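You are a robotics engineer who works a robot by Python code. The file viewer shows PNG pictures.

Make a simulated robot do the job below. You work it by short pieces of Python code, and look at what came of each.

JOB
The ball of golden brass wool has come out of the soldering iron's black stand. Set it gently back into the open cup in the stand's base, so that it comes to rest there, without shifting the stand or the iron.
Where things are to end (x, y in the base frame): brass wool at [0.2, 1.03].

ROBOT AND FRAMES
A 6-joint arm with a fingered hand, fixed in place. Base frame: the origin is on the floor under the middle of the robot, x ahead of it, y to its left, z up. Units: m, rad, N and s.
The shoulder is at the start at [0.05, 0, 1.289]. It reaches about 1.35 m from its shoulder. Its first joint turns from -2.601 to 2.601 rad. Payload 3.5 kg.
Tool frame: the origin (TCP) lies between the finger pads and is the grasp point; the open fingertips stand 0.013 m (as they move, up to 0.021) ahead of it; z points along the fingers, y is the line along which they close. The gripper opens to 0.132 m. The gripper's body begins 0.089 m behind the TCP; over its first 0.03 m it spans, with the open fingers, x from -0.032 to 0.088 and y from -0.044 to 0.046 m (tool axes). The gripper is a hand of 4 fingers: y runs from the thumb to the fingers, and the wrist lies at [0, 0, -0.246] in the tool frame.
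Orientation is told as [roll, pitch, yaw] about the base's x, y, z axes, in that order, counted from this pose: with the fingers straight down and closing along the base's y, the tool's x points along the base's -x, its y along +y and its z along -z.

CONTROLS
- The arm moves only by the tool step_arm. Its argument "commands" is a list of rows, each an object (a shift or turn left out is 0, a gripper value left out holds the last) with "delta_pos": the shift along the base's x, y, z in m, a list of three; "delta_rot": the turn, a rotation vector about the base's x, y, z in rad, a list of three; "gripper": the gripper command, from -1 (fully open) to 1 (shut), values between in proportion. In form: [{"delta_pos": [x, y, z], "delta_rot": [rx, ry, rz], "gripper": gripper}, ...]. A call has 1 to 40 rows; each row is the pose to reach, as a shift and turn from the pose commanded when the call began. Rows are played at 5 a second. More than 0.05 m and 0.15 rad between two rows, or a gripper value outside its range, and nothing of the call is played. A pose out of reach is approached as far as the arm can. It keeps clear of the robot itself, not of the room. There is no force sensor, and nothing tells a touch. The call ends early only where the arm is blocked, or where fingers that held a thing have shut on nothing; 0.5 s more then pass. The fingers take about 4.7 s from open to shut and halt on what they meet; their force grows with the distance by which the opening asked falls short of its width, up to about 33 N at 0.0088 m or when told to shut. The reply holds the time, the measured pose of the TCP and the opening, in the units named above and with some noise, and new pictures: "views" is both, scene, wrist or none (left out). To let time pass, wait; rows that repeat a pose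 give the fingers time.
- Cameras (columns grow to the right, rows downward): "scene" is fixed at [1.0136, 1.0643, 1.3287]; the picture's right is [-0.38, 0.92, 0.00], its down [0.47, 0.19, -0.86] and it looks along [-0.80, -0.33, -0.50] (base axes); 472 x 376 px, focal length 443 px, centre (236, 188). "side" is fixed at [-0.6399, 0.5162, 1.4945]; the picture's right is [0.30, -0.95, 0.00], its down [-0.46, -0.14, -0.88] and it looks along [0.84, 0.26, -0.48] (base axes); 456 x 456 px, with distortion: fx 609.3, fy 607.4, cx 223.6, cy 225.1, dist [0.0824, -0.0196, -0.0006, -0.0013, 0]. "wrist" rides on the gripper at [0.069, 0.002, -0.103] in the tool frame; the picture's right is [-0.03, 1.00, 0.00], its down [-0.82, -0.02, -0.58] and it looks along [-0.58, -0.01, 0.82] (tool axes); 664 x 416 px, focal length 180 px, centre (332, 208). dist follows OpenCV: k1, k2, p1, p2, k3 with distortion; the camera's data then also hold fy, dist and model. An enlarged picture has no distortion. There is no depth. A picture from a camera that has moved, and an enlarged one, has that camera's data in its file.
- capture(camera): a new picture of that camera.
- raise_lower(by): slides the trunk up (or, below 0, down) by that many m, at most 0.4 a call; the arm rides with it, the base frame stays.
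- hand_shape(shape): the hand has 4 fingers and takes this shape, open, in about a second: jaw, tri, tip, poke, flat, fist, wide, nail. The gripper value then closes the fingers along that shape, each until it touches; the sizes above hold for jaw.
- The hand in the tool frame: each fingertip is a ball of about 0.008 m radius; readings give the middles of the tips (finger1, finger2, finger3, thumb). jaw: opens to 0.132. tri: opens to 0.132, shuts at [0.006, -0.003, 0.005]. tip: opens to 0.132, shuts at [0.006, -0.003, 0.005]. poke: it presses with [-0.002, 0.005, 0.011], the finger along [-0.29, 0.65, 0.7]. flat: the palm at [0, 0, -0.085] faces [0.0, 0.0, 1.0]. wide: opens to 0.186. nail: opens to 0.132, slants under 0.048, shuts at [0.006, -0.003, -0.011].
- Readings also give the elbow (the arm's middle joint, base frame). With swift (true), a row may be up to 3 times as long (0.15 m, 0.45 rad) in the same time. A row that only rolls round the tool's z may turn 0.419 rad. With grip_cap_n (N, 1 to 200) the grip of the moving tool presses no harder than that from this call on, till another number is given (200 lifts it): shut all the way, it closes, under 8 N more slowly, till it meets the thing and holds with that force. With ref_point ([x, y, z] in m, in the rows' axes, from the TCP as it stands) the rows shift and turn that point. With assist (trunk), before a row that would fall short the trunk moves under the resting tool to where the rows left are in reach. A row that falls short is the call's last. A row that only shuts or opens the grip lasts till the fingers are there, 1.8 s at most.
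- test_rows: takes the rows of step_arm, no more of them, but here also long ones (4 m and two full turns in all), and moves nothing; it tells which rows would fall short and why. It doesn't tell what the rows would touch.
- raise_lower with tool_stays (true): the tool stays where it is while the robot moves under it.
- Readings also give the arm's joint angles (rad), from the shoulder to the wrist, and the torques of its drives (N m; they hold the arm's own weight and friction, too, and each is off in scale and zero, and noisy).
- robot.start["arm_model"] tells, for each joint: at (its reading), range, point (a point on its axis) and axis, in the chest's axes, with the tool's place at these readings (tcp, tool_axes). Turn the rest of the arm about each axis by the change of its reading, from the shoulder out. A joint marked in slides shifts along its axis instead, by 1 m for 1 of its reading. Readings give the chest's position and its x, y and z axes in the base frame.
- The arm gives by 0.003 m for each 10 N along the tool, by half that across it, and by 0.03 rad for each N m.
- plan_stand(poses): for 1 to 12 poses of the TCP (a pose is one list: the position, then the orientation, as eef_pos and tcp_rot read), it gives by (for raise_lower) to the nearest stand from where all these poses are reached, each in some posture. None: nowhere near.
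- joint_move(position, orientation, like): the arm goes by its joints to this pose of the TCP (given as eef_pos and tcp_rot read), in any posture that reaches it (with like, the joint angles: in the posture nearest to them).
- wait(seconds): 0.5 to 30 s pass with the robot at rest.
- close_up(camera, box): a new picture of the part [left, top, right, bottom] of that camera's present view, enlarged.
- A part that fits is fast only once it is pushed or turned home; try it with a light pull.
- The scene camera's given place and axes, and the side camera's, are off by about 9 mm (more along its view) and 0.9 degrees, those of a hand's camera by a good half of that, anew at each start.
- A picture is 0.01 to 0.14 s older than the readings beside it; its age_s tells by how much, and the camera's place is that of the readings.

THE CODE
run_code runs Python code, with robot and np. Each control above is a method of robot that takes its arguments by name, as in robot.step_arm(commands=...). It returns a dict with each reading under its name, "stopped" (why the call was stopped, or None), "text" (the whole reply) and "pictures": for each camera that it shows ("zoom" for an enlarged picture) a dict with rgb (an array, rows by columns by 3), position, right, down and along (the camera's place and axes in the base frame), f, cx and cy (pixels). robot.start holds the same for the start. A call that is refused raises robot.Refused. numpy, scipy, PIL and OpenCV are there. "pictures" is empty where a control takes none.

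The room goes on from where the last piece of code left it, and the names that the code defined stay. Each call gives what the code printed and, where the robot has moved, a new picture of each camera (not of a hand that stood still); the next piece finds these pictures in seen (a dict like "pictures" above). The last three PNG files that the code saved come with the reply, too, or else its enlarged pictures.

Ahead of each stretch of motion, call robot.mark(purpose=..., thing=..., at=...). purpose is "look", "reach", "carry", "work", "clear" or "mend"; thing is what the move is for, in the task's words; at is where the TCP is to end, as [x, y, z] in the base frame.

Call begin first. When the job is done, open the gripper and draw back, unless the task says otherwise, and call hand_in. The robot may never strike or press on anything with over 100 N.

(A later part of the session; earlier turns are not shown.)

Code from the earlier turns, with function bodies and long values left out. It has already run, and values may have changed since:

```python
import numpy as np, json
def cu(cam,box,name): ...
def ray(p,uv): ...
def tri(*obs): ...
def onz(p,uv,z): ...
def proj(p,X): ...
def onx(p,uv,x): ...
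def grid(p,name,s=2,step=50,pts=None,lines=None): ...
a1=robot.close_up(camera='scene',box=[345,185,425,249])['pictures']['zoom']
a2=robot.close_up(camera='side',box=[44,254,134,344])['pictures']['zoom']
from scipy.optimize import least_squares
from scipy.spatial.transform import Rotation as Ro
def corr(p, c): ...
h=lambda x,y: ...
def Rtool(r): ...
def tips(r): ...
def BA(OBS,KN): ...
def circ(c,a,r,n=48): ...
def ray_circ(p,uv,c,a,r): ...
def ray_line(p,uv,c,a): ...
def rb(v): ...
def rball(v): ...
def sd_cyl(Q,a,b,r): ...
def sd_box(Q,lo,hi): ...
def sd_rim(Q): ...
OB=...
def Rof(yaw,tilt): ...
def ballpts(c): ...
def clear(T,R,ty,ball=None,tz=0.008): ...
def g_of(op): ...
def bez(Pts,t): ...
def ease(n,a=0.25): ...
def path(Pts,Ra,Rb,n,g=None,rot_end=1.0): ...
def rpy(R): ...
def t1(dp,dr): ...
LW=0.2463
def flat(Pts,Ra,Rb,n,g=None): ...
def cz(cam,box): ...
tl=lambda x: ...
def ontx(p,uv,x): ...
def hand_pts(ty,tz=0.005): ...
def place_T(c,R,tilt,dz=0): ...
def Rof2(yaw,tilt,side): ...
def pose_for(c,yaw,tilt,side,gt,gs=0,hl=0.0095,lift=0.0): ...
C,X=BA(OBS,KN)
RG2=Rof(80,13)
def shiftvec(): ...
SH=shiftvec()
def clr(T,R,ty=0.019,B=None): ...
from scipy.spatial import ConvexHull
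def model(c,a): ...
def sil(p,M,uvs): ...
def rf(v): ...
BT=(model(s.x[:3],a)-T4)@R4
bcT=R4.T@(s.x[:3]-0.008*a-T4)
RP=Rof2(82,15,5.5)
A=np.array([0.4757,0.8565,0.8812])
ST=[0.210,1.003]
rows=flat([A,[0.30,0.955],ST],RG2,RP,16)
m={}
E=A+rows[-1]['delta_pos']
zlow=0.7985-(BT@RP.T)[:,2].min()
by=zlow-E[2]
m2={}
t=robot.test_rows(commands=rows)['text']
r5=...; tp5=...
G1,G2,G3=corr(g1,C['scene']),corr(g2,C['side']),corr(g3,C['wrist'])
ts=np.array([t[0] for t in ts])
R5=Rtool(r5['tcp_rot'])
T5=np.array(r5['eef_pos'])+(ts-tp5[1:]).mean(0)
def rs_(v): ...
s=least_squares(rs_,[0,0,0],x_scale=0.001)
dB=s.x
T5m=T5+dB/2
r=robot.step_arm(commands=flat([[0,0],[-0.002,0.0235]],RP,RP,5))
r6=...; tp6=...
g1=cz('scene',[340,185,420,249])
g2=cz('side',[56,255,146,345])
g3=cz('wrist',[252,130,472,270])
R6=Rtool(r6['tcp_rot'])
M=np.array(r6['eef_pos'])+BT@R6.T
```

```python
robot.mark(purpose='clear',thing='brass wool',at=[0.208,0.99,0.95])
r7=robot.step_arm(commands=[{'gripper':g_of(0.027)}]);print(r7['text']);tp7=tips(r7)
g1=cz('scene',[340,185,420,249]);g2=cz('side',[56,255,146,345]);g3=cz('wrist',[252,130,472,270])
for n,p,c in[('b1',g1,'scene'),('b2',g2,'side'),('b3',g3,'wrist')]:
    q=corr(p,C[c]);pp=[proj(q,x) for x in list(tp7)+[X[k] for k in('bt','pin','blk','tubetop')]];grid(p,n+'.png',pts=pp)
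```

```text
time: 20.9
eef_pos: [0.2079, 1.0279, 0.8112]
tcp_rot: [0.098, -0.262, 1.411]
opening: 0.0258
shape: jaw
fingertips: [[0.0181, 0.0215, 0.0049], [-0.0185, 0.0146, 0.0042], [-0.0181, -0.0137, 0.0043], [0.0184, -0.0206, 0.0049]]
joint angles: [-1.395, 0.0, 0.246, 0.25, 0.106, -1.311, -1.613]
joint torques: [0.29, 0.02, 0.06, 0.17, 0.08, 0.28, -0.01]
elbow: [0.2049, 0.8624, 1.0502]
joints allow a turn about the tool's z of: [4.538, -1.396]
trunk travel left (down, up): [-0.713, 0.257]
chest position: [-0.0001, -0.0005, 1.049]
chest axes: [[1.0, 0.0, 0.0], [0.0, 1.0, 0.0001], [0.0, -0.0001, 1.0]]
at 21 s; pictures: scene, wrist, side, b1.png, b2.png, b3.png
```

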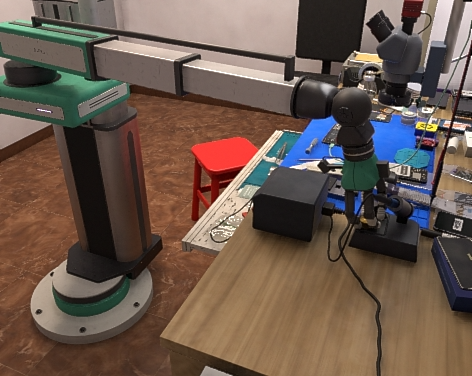

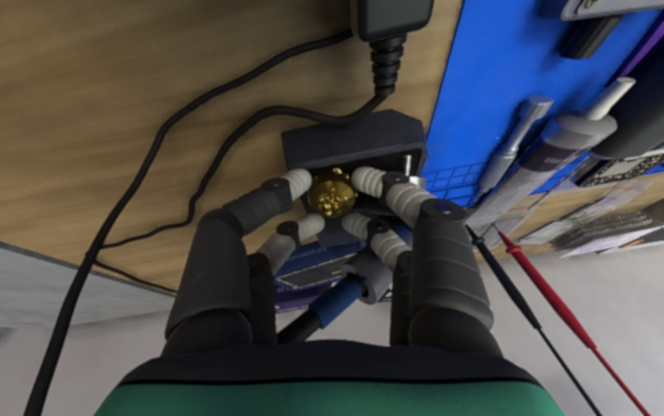

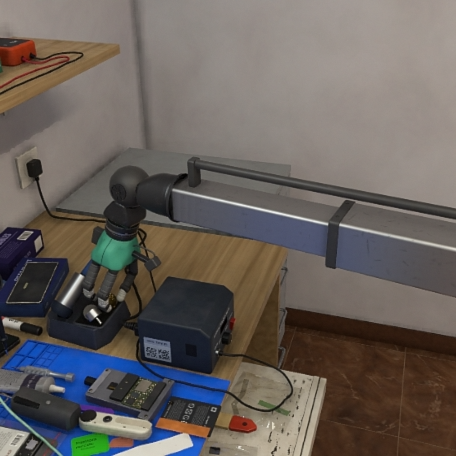

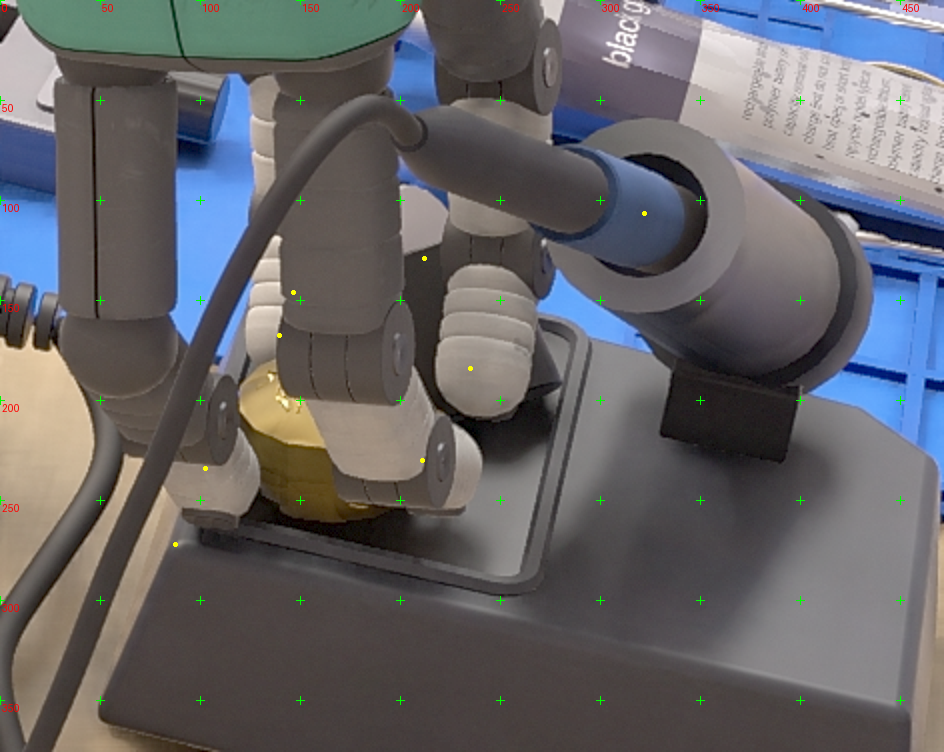

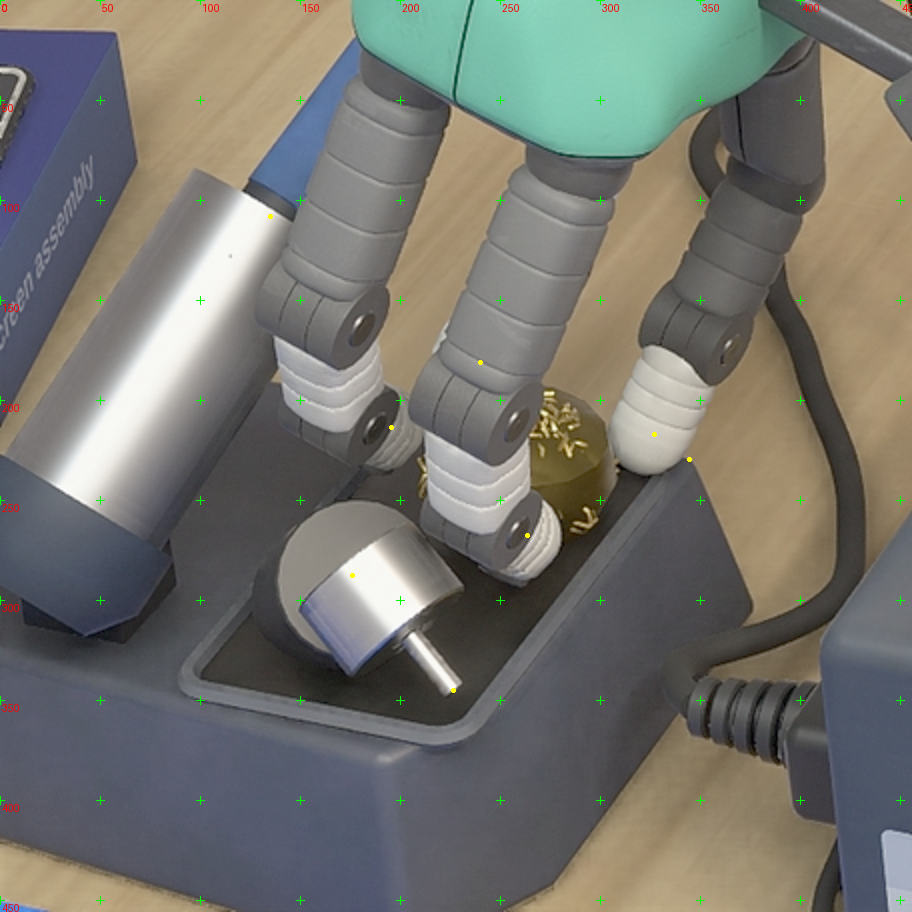

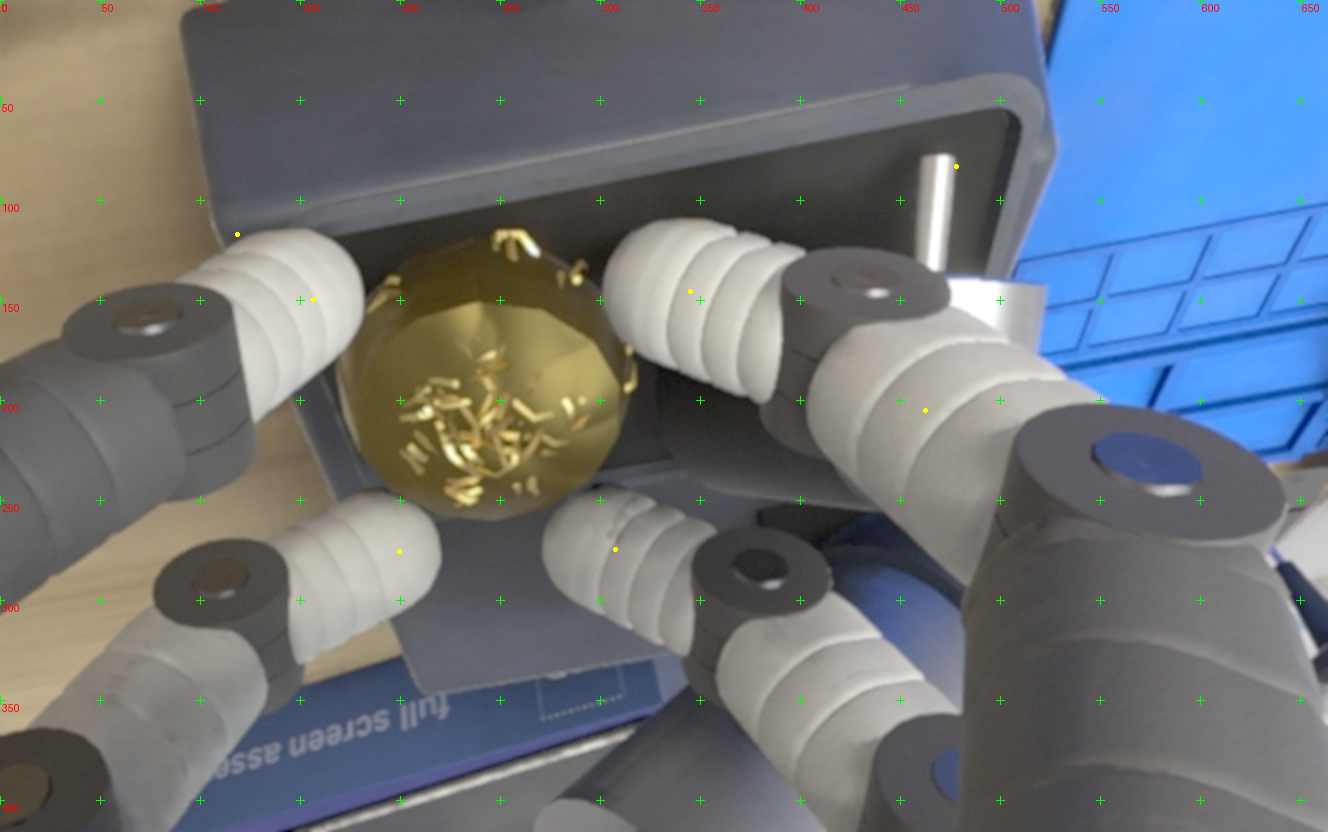

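```python
G1,G2,G3=corr(g1,C['scene']),corr(g2,C['side']),corr(g3,C['wrist'])
# tie the wrist view to the stand by the pin tip
o,d=ray(G3,h(938,160));v=X['pin']-o;G3['position']=o+(v-(v@d)*d);print('wrist tie',v-(v@d)*d)
V=[(487,301),(552,313),(600,350),(622,398),(618,445),(588,488),(543,513),(488,520),(433,512),(388,486),(358,440),(353,392),(377,347),(425,313)]
def rf(v):
    c=v[:3];a=np.array([v[3],v[4],1]);a/=np.linalg.norm(a);M=model(c,a)
    e=sil(G3,circ(c,a,0.0161,200),V)+sil(G3,M,[(480,236),(425,247),(335,368),(633,365)])
    e+=sil(G1,M,[(238,402),(256,371),(290,512),(330,521),(375,516)])+sil(G2,M,[(560,391),(590,403),(605,425),(618,485),(595,525)])
    return np.array(e)*1000
s=least_squares(rf,[0.206,1.027,0.806,0.01,0.01],x_scale=[.001,.001,.001,.05,.05]);print(np.round(s.x,4),np.round(s.fun,1))
a=np.array([s.x[3],s.x[4],1]);a/=np.linalg.norm(a);BW=np.vstack([model(s.x[:3],a),circ(s.x[:3]+a*0.005,a,0.008)])
HB=ConvexHull(BW)
ts=np.array([tri((G1,h(481,374)),(G3,h(605,550)))[0],tri((G1,h(206,468)),(G3,h(284,303)),(G2,h(652,434)))[0]]);print(ts-tp7[[1,3]])
R7=Rtool(r7['tcp_rot']);T7=np.array(r7['eef_pos'])+(ts-tp7[[1,3]]).mean(0)
def hp(tl_,tu):
    Q,r=hand_pts(tl_);Q2,_=hand_pts(tu);return np.where((Q[:,:1]<0),Q2,Q),r
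def clr2(T,R,tl_=0.0212,tu=0.0145):
    Q,r=hp(tl_,tu);W=T+Q@R.T
    o={k:round(float(np.min(f(W-SH)-r))*1000,1) for k,f in OB.items()}
    o['ball']=round(float(np.min((W@HB.equations[:,:3].T+HB.equations[:,3]).max(1)-r))*1000,1);return o
def sweep(L):
    m={}
    for args in L:
        o=clr2(*args)
        for k in o:m[k]=min(m.get(k,1e9),o[k])
    return m
print('now',clr2(T7,R7))
for up in(0.008,0.010,0.012,0.014,0.016):
    print(up,clr2(T7+[0,0,up],R7),'| slide',sweep([(T7+[0,-y,up],R7) for y in np.linspace(0,0.04,21)]))
```

```text
wrist tie [-0.00177285  0.0004426   0.00125188]
[ 0.207   1.0264  0.8085  0.0344 -0.2227] [-0.  -0.  -0.2 -0.1  0.2  0.4  0.2 -0.2 -0.2 -0.2 -0.2  0.2  0.2  0.2
  0.   0.3  0.2 -0.1 -0.7 -0.3 -0.8 -0.1  0.1 -0.2  0.5 -0.1  0.3  0.2]
[[-0.00030607  0.00217808 -0.00053429]
 [ 0.00087715  0.00046907  0.0003227 ]]
now {'tube': 9.2, 'iron': 8.2, 'black': 5.6, 'noz': 3.5, 'rim': 0.2, 'box': 33.5, 'lead': 25.3, 'ball': -0.2}
0.008 {'tube': 7.4, 'iron': 9.9, 'black': 10.6, 'noz': 8.5, 'rim': 8.2, 'box': 41.5, 'lead': 24.7, 'ball': 1.2} | slide {'tube': 7.4, 'iron': 9.9, 'black': 10.6, 'noz': 8.5, 'rim': 8.2, 'box': 15.1, 'lead': 24.7, 'ball': -1.0}
0.01 {'tube': 7.1, 'iron': 10.7, 'black': 11.3, 'noz': 10.2, 'rim': 10.2, 'box': 43.5, 'lead': 24.4, 'ball': 1.5} | slide {'tube': 7.1, 'iron': 10.7, 'black': 11.3, 'noz': 10.2, 'rim': 10.2, 'box': 15.6, 'lead': 24.4, 'ball': 0.7}
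0.012 {'tube': 6.6, 'iron': 10.6, 'black': 12.1, 'noz': 11.0, 'rim': 12.2, 'box': 45.5, 'lead': 24.2, 'ball': 2.3} | slide {'tube': 6.6, 'iron': 10.6, 'black': 12.1, 'noz': 11.0, 'rim': 12.2, 'box': 16.0, 'lead': 24.2, 'ball': 2.3}
0.014 {'tube': 6.2, 'iron': 10.1, 'black': 12.8, 'noz': 11.8, 'rim': 14.2, 'box': 47.5, 'lead': 24.2, 'ball': 3.8} | slide {'tube': 6.2, 'iron': 10.1, 'black': 12.8, 'noz': 11.8, 'rim': 14.2, 'box': 16.5, 'lead': 24.2, 'ball': 3.8}
0.016 {'tube': 6.0, 'iron': 9.5, 'black': 13.6, 'noz': 12.6, 'rim': 16.2, 'box': 49.5, 'lead': 24.4, 'ball': 5.3} | slide {'tube': 6.0, 'iron': 9.5, 'black': 13.6, 'noz': 12.6, 'rim': 16.2, 'box': 17.3, 'lead': 24.4, 'ball': 5.3}
at 21 s; pictures: none, as the robot has not moved
```

```python
k1=cz('scene',[350,208,390,240]);k2=cz('side',[90,282,130,322]);k3=cz('wrist',[282,160,382,232])
for n,p,c in[('b1',k1,'scene'),('b2',k2,'side'),('b3',k3,'wrist')]:
    grid(p,n+'.png',step=0)
```

```text
at 21 s; pictures: b1.png, b2.png, b3.png
```

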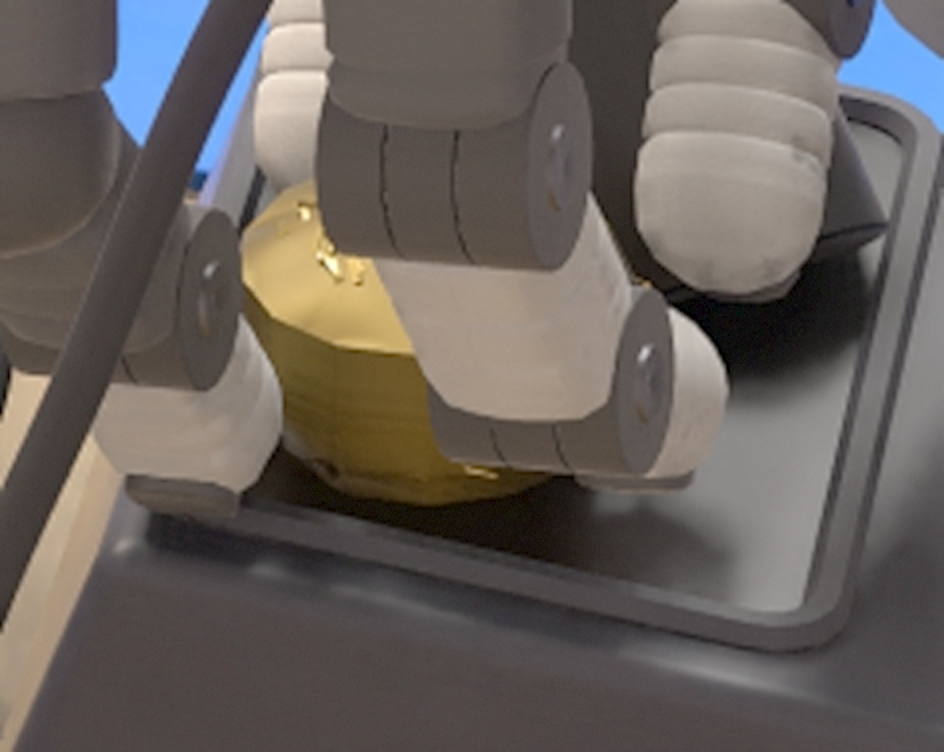

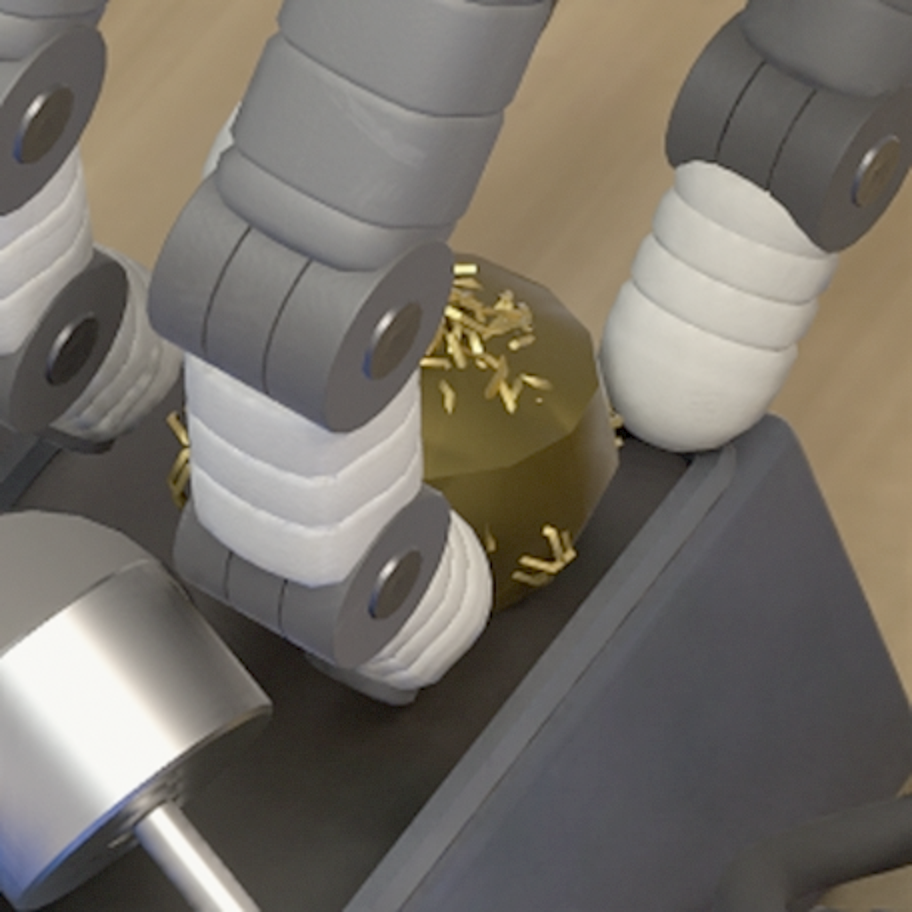

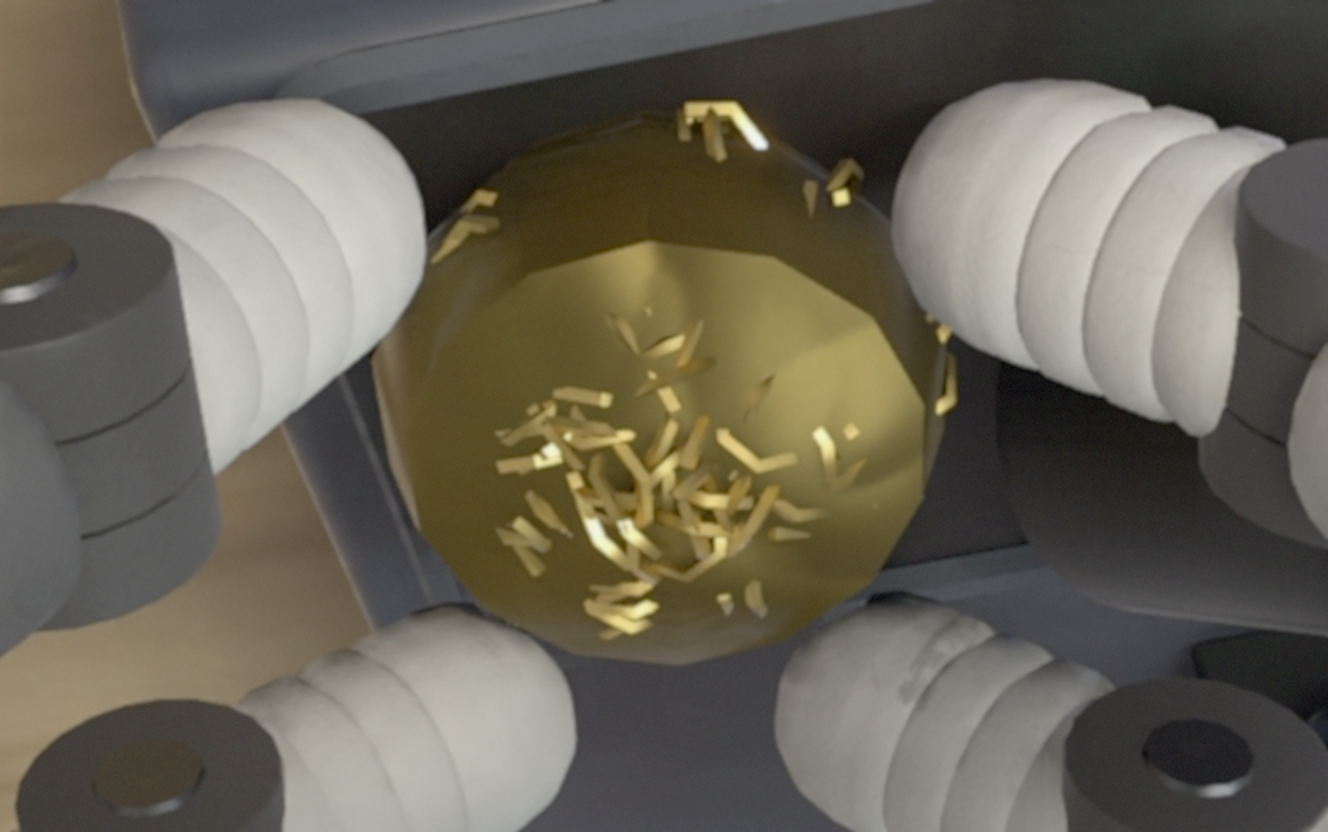

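```python
def retreat(plan):
    rows=[];L=[]
    for tilt,dx,dy,op in plan:
        R=Rof2(82,tilt,5.5);dp=np.array([dx,dy,LW*(R[2,2]-RP[2,2])])
        rows.append({'delta_pos':[float(v) for v in dp],'delta_rot':[float(v) for v in Ro.from_matrix(R@RP.T).as_rotvec()],'gripper':g_of(op)})
        ty=op/2+0.008
        print(tilt,dx,dy,op,round(dp[2],4),clr2(T7+dp,R,ty,ty-0.007),'worst upper',{k:v for k,v in clr2(T7+dp,R,ty,ty).items() if k in('black','iron','tube')})
    return rows
rows=retreat([(15,0,0,0.030),(15.5,0,0,0.030),(17,0,-0.0003,0.030),(19,0,-0.0008,0.030),(21,0,-0.0015,0.034),(23,0,-0.004,0.034),(24.5,0,-0.009,0.038),(25,0,-0.015,0.042),(25,0,-0.020,0.046)])
R=Rof2(82,25,5.5);E=T7+rows[-1]['delta_pos']
print('rise',sweep([(E+[0,0,z],R,0.031,0.031) for z in np.linspace(0,0.15,60)]),sweep([(E+[0,0,z],R,0.031,0.022) for z in np.linspace(0,0.15,60)]))
print(robot.test_rows(commands=rows)['text'])
```

```text
15 0 0 0.03 0.0 {'tube': 8.9, 'iron': 8.3, 'black': 5.4, 'noz': 2.4, 'rim': 0.0, 'box': 33.6, 'lead': 25.2, 'ball': 1.3} worst upper {'tube': 8.7, 'iron': 8.3, 'black': 4.7}
15.5 0 0 0.03 0.0006 {'tube': 8.9, 'iron': 9.1, 'black': 5.8, 'noz': 2.6, 'rim': 0.5, 'box': 33.3, 'lead': 25.8, 'ball': 1.3} worst upper {'tube': 8.6, 'iron': 9.1, 'black': 5.2}
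17 0 -0.0003 0.03 0.0024 {'tube': 9.0, 'iron': 11.9, 'black': 7.1, 'noz': 3.6, 'rim': 1.8, 'box': 32.4, 'lead': 26.7, 'ball': 1.7} worst upper {'tube': 8.8, 'iron': 11.9, 'black': 6.8}
19 0 -0.0008 0.03 0.005 {'tube': 9.2, 'iron': 15.8, 'black': 8.4, 'noz': 5.3, 'rim': 3.9, 'box': 31.4, 'lead': 27.1, 'ball': 2.1} worst upper {'tube': 9.0, 'iron': 15.8, 'black': 8.4}
21 0 -0.0015 0.034 0.0079 {'tube': 9.5, 'iron': 19.9, 'black': 8.1, 'noz': 6.7, 'rim': 6.2, 'box': 30.5, 'lead': 28.4, 'ball': 4.3} worst upper {'tube': 9.7, 'iron': 20.0, 'black': 8.1}
23 0 -0.004 0.034 0.0111 {'tube': 11.8, 'iron': 22.6, 'black': 10.4, 'noz': 9.1, 'rim': 8.9, 'box': 29.9, 'lead': 31.5, 'ball': 6.0} worst upper {'tube': 12.1, 'iron': 23.2, 'black': 10.4}
24.5 0 -0.009 0.038 0.0137 {'tube': 16.7, 'iron': 26.9, 'black': 13.0, 'noz': 11.1, 'rim': 12.0, 'box': 29.5, 'lead': 36.5, 'ball': 10.4} worst upper {'tube': 15.8, 'iron': 28.2, 'black': 13.0}
25 0 -0.015 0.042 0.0146 {'tube': 21.8, 'iron': 31.9, 'black': 16.9, 'noz': 13.4, 'rim': 15.3, 'box': 29.4, 'lead': 41.6, 'ball': 12.0} worst upper {'tube': 21.1, 'iron': 33.0, 'black': 12.2}
25 0 -0.02 0.046 0.0146 {'tube': 26.3, 'iron': 36.3, 'black': 16.2, 'noz': 15.2, 'rim': 17.9, 'box': 27.3, 'lead': 45.6, 'ball': 12.7} worst upper {'tube': 25.8, 'iron': 37.5, 'black': 11.1}
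rise {'tube': 23.9, 'iron': 17.1, 'black': 11.1, 'noz': 13.1, 'rim': 17.9, 'box': 27.3, 'lead': 27.0, 'ball': 16.5} {'tube': 22.7, 'iron': 18.9, 'black': 17.8, 'noz': 15.2, 'rim': 17.9, 'box': 27.3, 'lead': 29.8, 'ball': 11.6}
every row is in reach
fingertips at the last pose, as now bent (base frame): [[0.183, 0.997, 0.816], [0.195, 1.028, 0.831], [0.225, 1.024, 0.828], [0.226, 0.991, 0.812]]
at 21 s; pictures: scene, wrist, side
```

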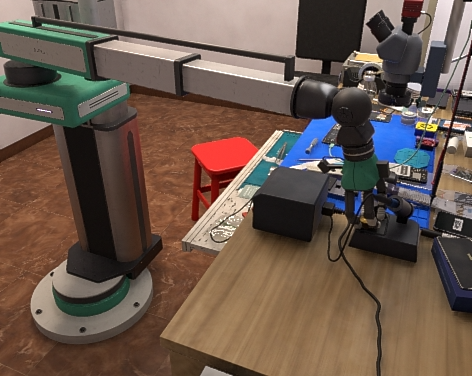

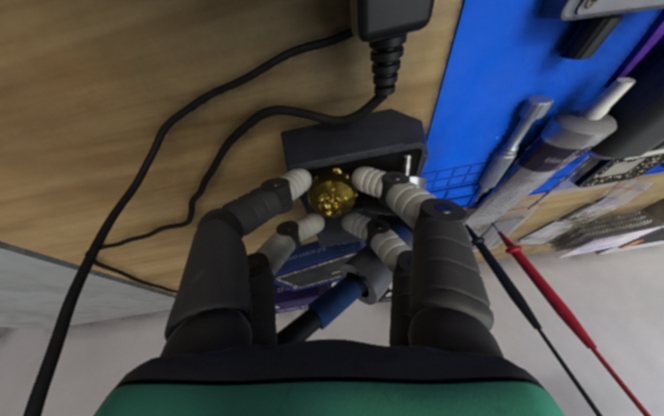

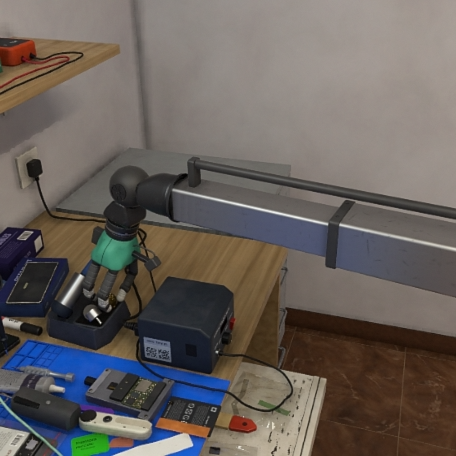

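```python
import io,contextlib
with contextlib.redirect_stdout(io.StringIO()):
    rows=retreat([(15.2,0,0,0.0305),(15.7,0,0,0.0305),(16.7,0,0,0.0305),(18,0,-0.0002,0.0305),(19.5,0,-0.0005,0.0305),(21,0,-0.0012,0.034),(22.6,0,-0.003,0.034),(24,0,-0.007,0.038),(24.8,0,-0.012,0.042),(25,0,-0.017,0.046),(25,0,-0.020,0.046)])
r8=robot.step_arm(commands=rows);print(r8['text']);tp8=tips(r8)
g1=cz('scene',[340,185,420,249]);g2=cz('side',[56,255,146,345]);g3=cz('wrist',[252,120,472,260])
for n,p,c in[('b1',g1,'scene'),('b2',g2,'side'),('b3',g3,'wrist')]:
    q=corr(p,C[c]);pp=[proj(q,x) for x in list(tp8)+[X[k] for k in('bt','pin','blk','tubetop')]];grid(p,n+'.png',pts=pp)
```

```text
time: 23.4
eef_pos: [0.208, 1.0068, 0.8264]
tcp_rot: [0.106, -0.432, 1.382]
opening: 0.0446
shape: jaw
fingertips: [[0.0179, 0.0314, 0.0044], [-0.0179, 0.0314, 0.0052], [-0.0182, -0.0312, 0.0042], [0.0178, -0.0309, 0.0064]]
joint angles: [-1.391, 0.0, 0.216, 0.22, 0.113, -1.141, -1.611]
joint torques: [0.28, 0.03, 0.32, 0.48, 0.13, 0.44, -0.03]
elbow: [0.1914, 0.8035, 1.0493]
joints allow a turn about the tool's z of: [4.538, -1.396]
trunk travel left (down, up): [-0.713, 0.257]
chest position: [-0.0001, -0.0004, 1.0491]
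chest axes: [[1.0, 0.0, 0.0], [0.0, 1.0, 0.0001], [0.0, -0.0001, 1.0]]
at 23 s; pictures: scene, wrist, side, b1.png, b2.png, b3.png
```

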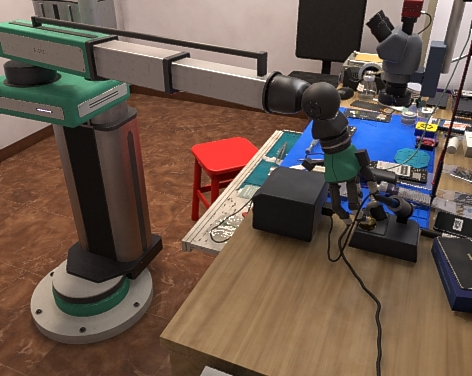

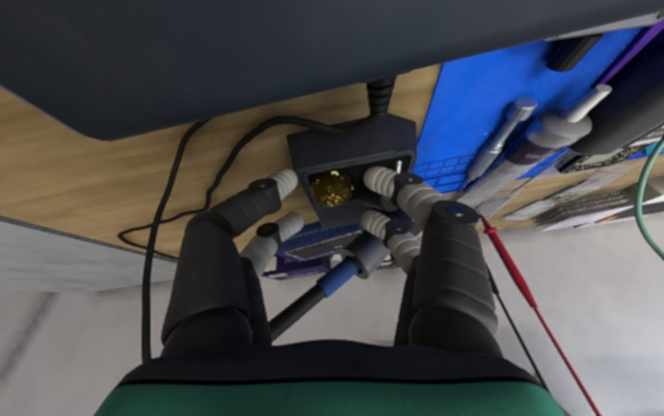

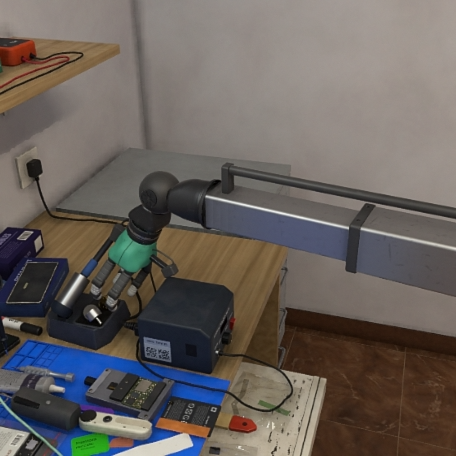

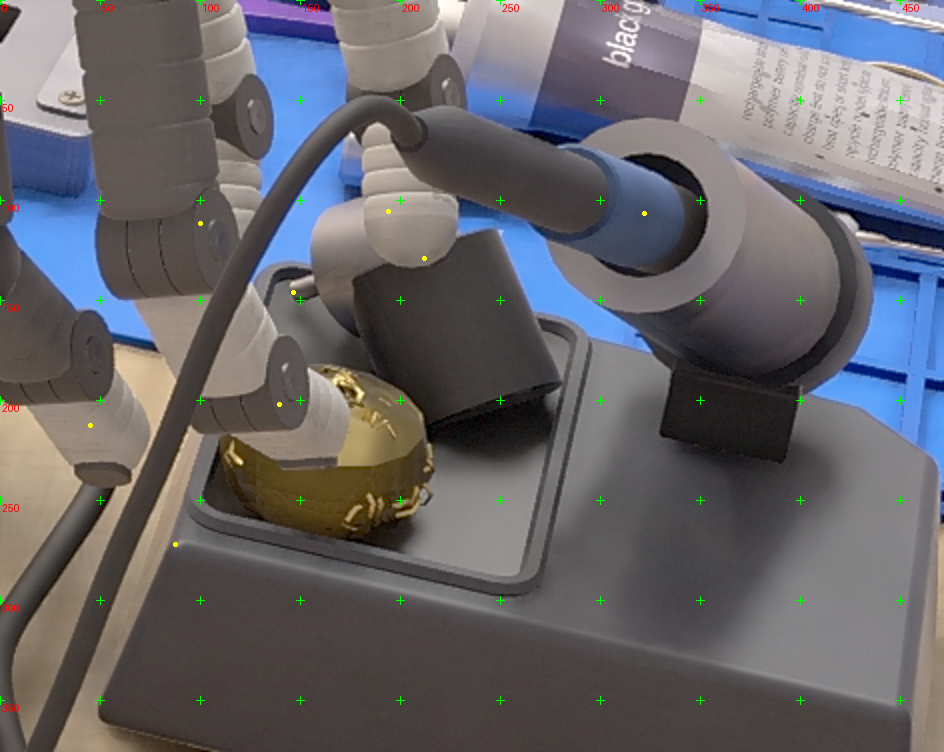

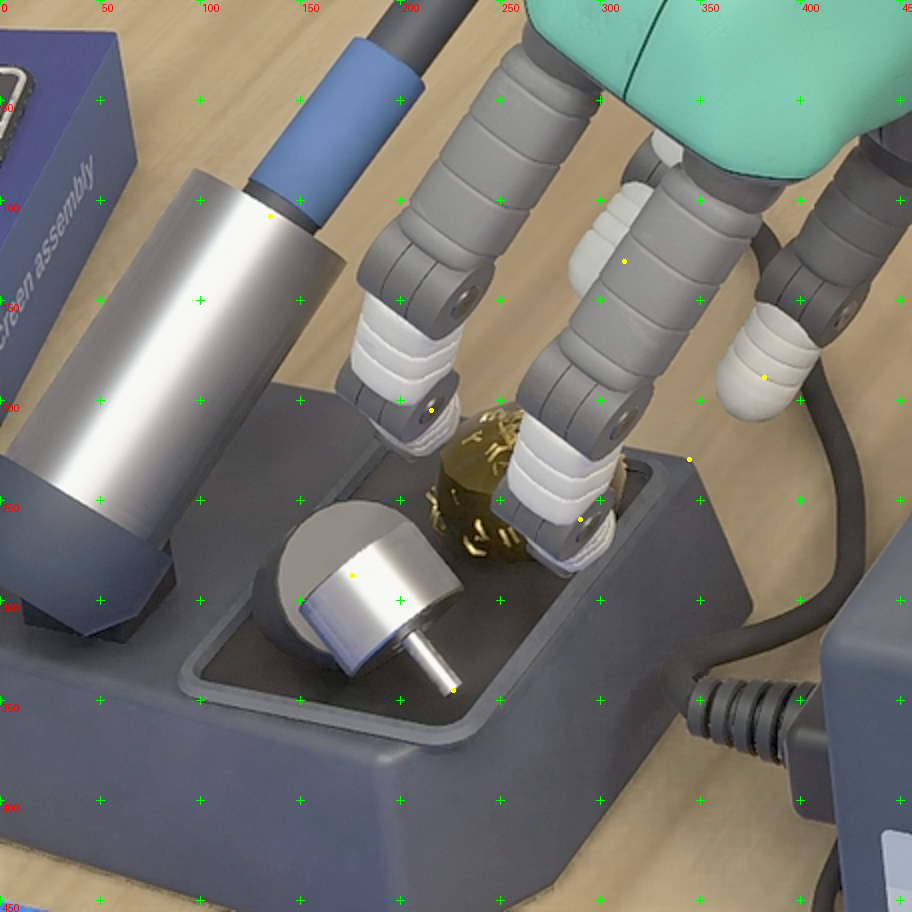

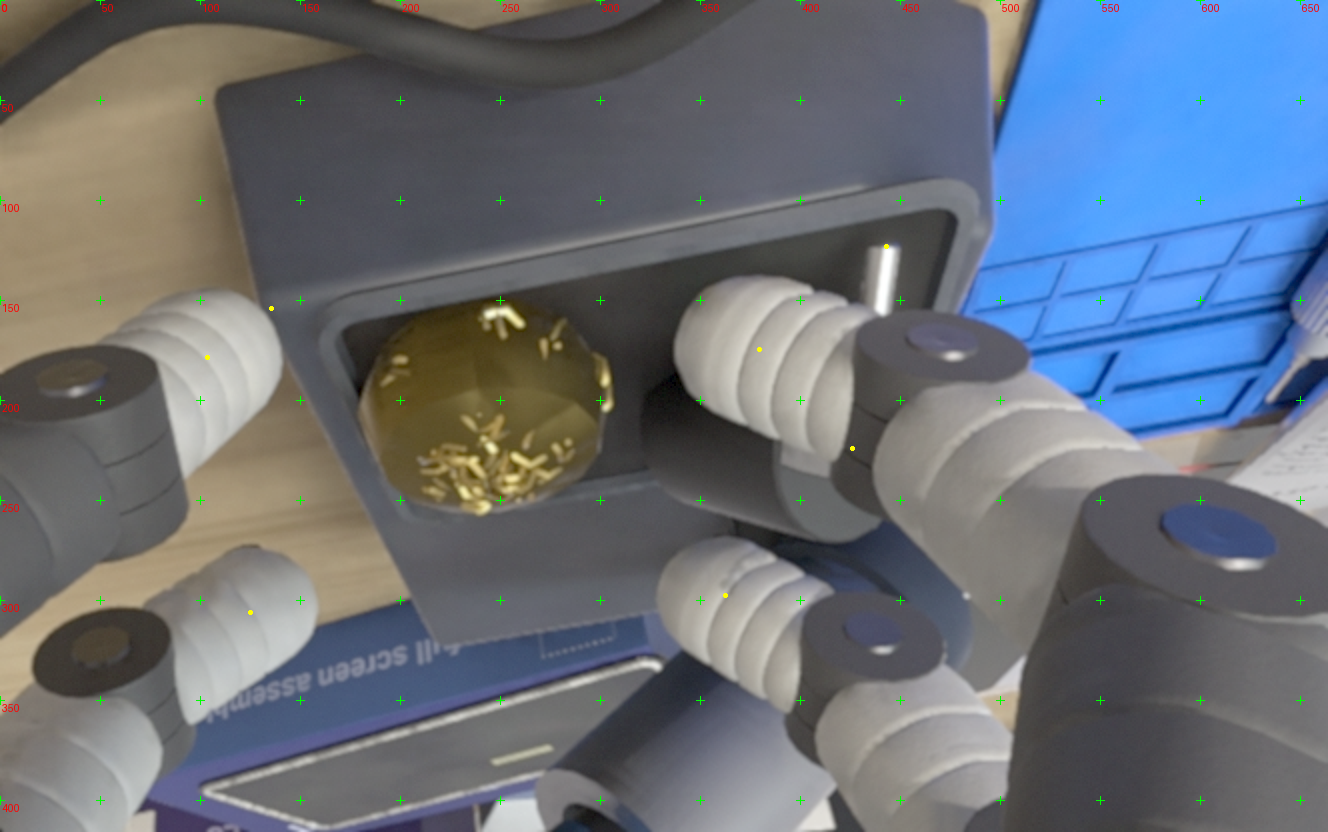

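```python
robot.mark(purpose='clear',thing='brass wool',at=[0.208,1.007,0.986])
r9=robot.raise_lower(by=0.16);print(r9['text'])
n1=cz('scene',[345,185,425,249]);n2=cz('side',[44,254,134,344])
N1,N2=corr(n1,C['scene']),corr(n2,C['side'])
for n,q in[('b1',N1),('b2',N2)]:
    grid(q,n+'.png',pts=[proj(q,X[k]) for k in('bt','bb','pin','blk','tubetop','blue','tail')])
import cv2
def shift(a,b,box):
    l,t,r_,bb=box;g=lambda p:cv2.cvtColor(p['rgb'],cv2.COLOR_RGB2GRAY).astype(np.float32)[t:bb,l:r_].copy()
    return np.round(cv2.phaseCorrelate(g(a),g(b),cv2.createHanningWindow((r_-l,bb-t),cv2.CV_32F))[0],2)
print('iron',shift(a1,n1,(130,30,410,190)),'stand',shift(a1,n1,(250,160,460,370)),'side iron',shift(a2,n2,(20,0,300,200)),'side stand',shift(a2,n2,(10,300,330,450)))
```

```text
time: 25.6
eef_pos: [0.2079, 1.0069, 0.9866]
tcp_rot: [0.106, -0.432, 1.382]
opening: 0.0446
shape: jaw
fingertips: [[0.0179, 0.0314, 0.0044], [-0.0179, 0.0314, 0.0052], [-0.0182, -0.0312, 0.0042], [0.0178, -0.0309, 0.0064]]
joint angles: [-1.391, 0.0, 0.216, 0.22, 0.113, -1.141, -1.611]
joint torques: [-0.42, 0.03, -0.22, -0.18, 0.06, 0.44, 0.04]
elbow: [0.1968, 0.8028, 1.2103]
trunk travel left (down, up): [-0.873, 0.097]
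chest position: [0.0004, 0.0002, 1.2098]
chest axes: [[1.0, 0.0, 0.0], [0.0, 1.0, 0.0001], [0.0, -0.0001, 1.0]]
iron [-0.01  0.  ] stand [0.   0.02] side iron [-0.01 -0.01] side stand [ 0.04 -0.  ]
at 26 s; pictures: scene, wrist, side, b1.png, b2.png
```

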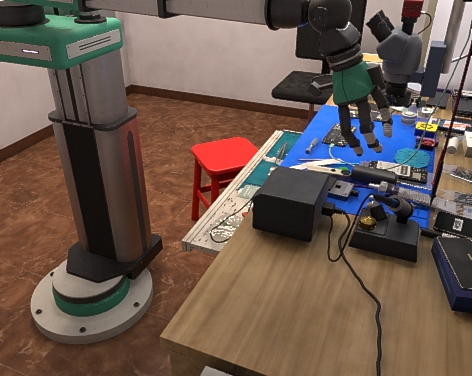

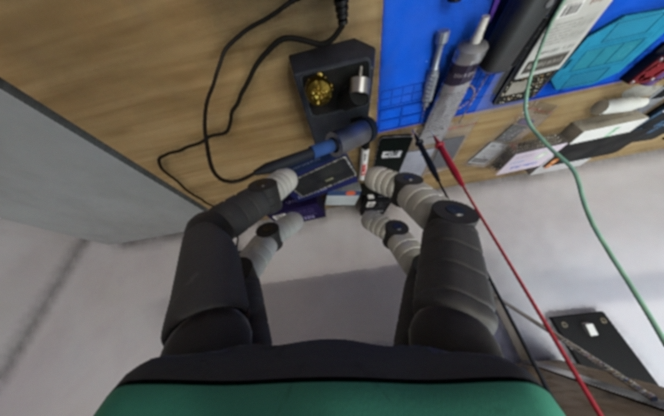

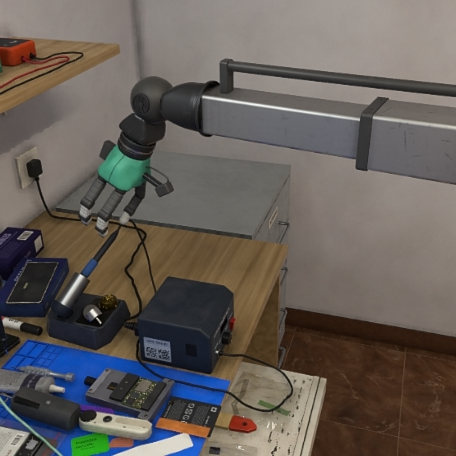

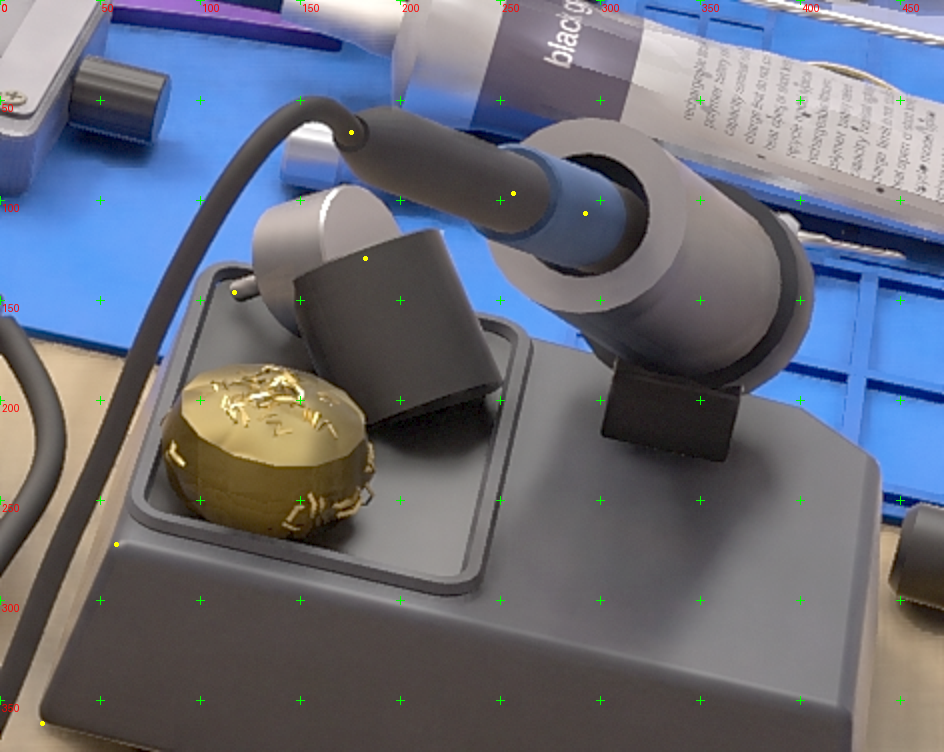

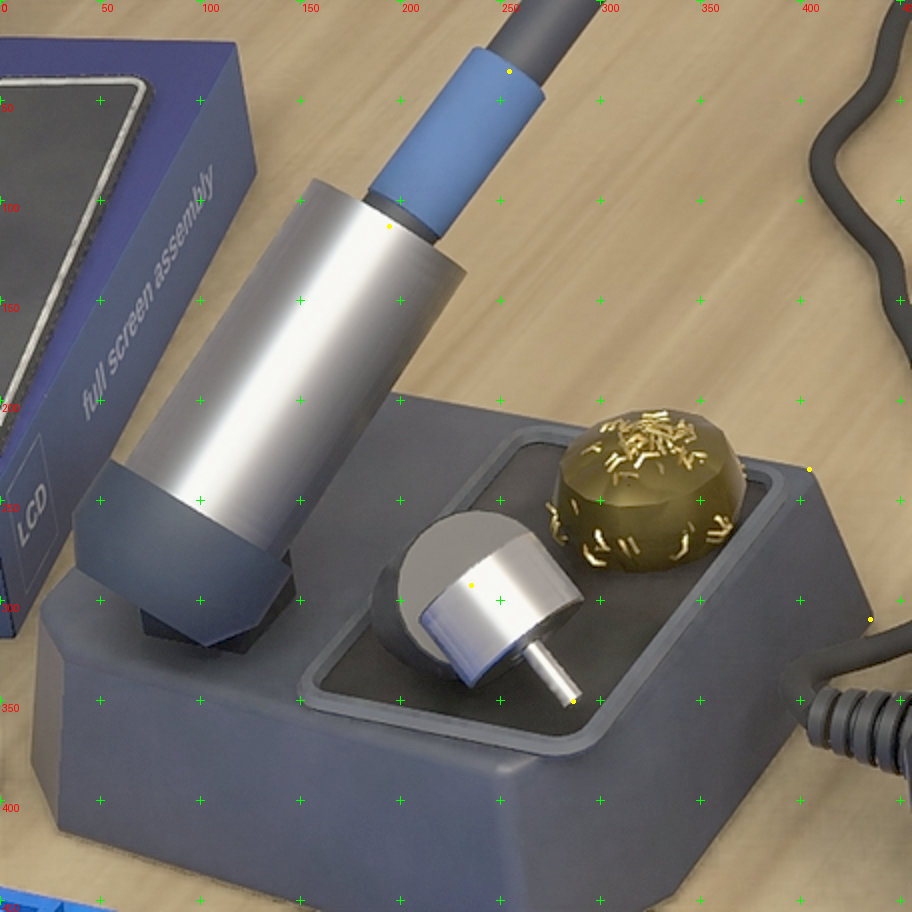

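```python
x,e=tri((N1,h(273,415)),(N2,h(646,460)));print(x,e,np.linalg.norm(x[:2]-[0.2,1.03]))
```

```text
[0.2074 1.0272 0.8047] [0.0003, 0.0003] 0.007912016177941033
at 26 s; pictures: none, as the robot has not moved
```

Request:
hand_in()

```text
Handed in.
```

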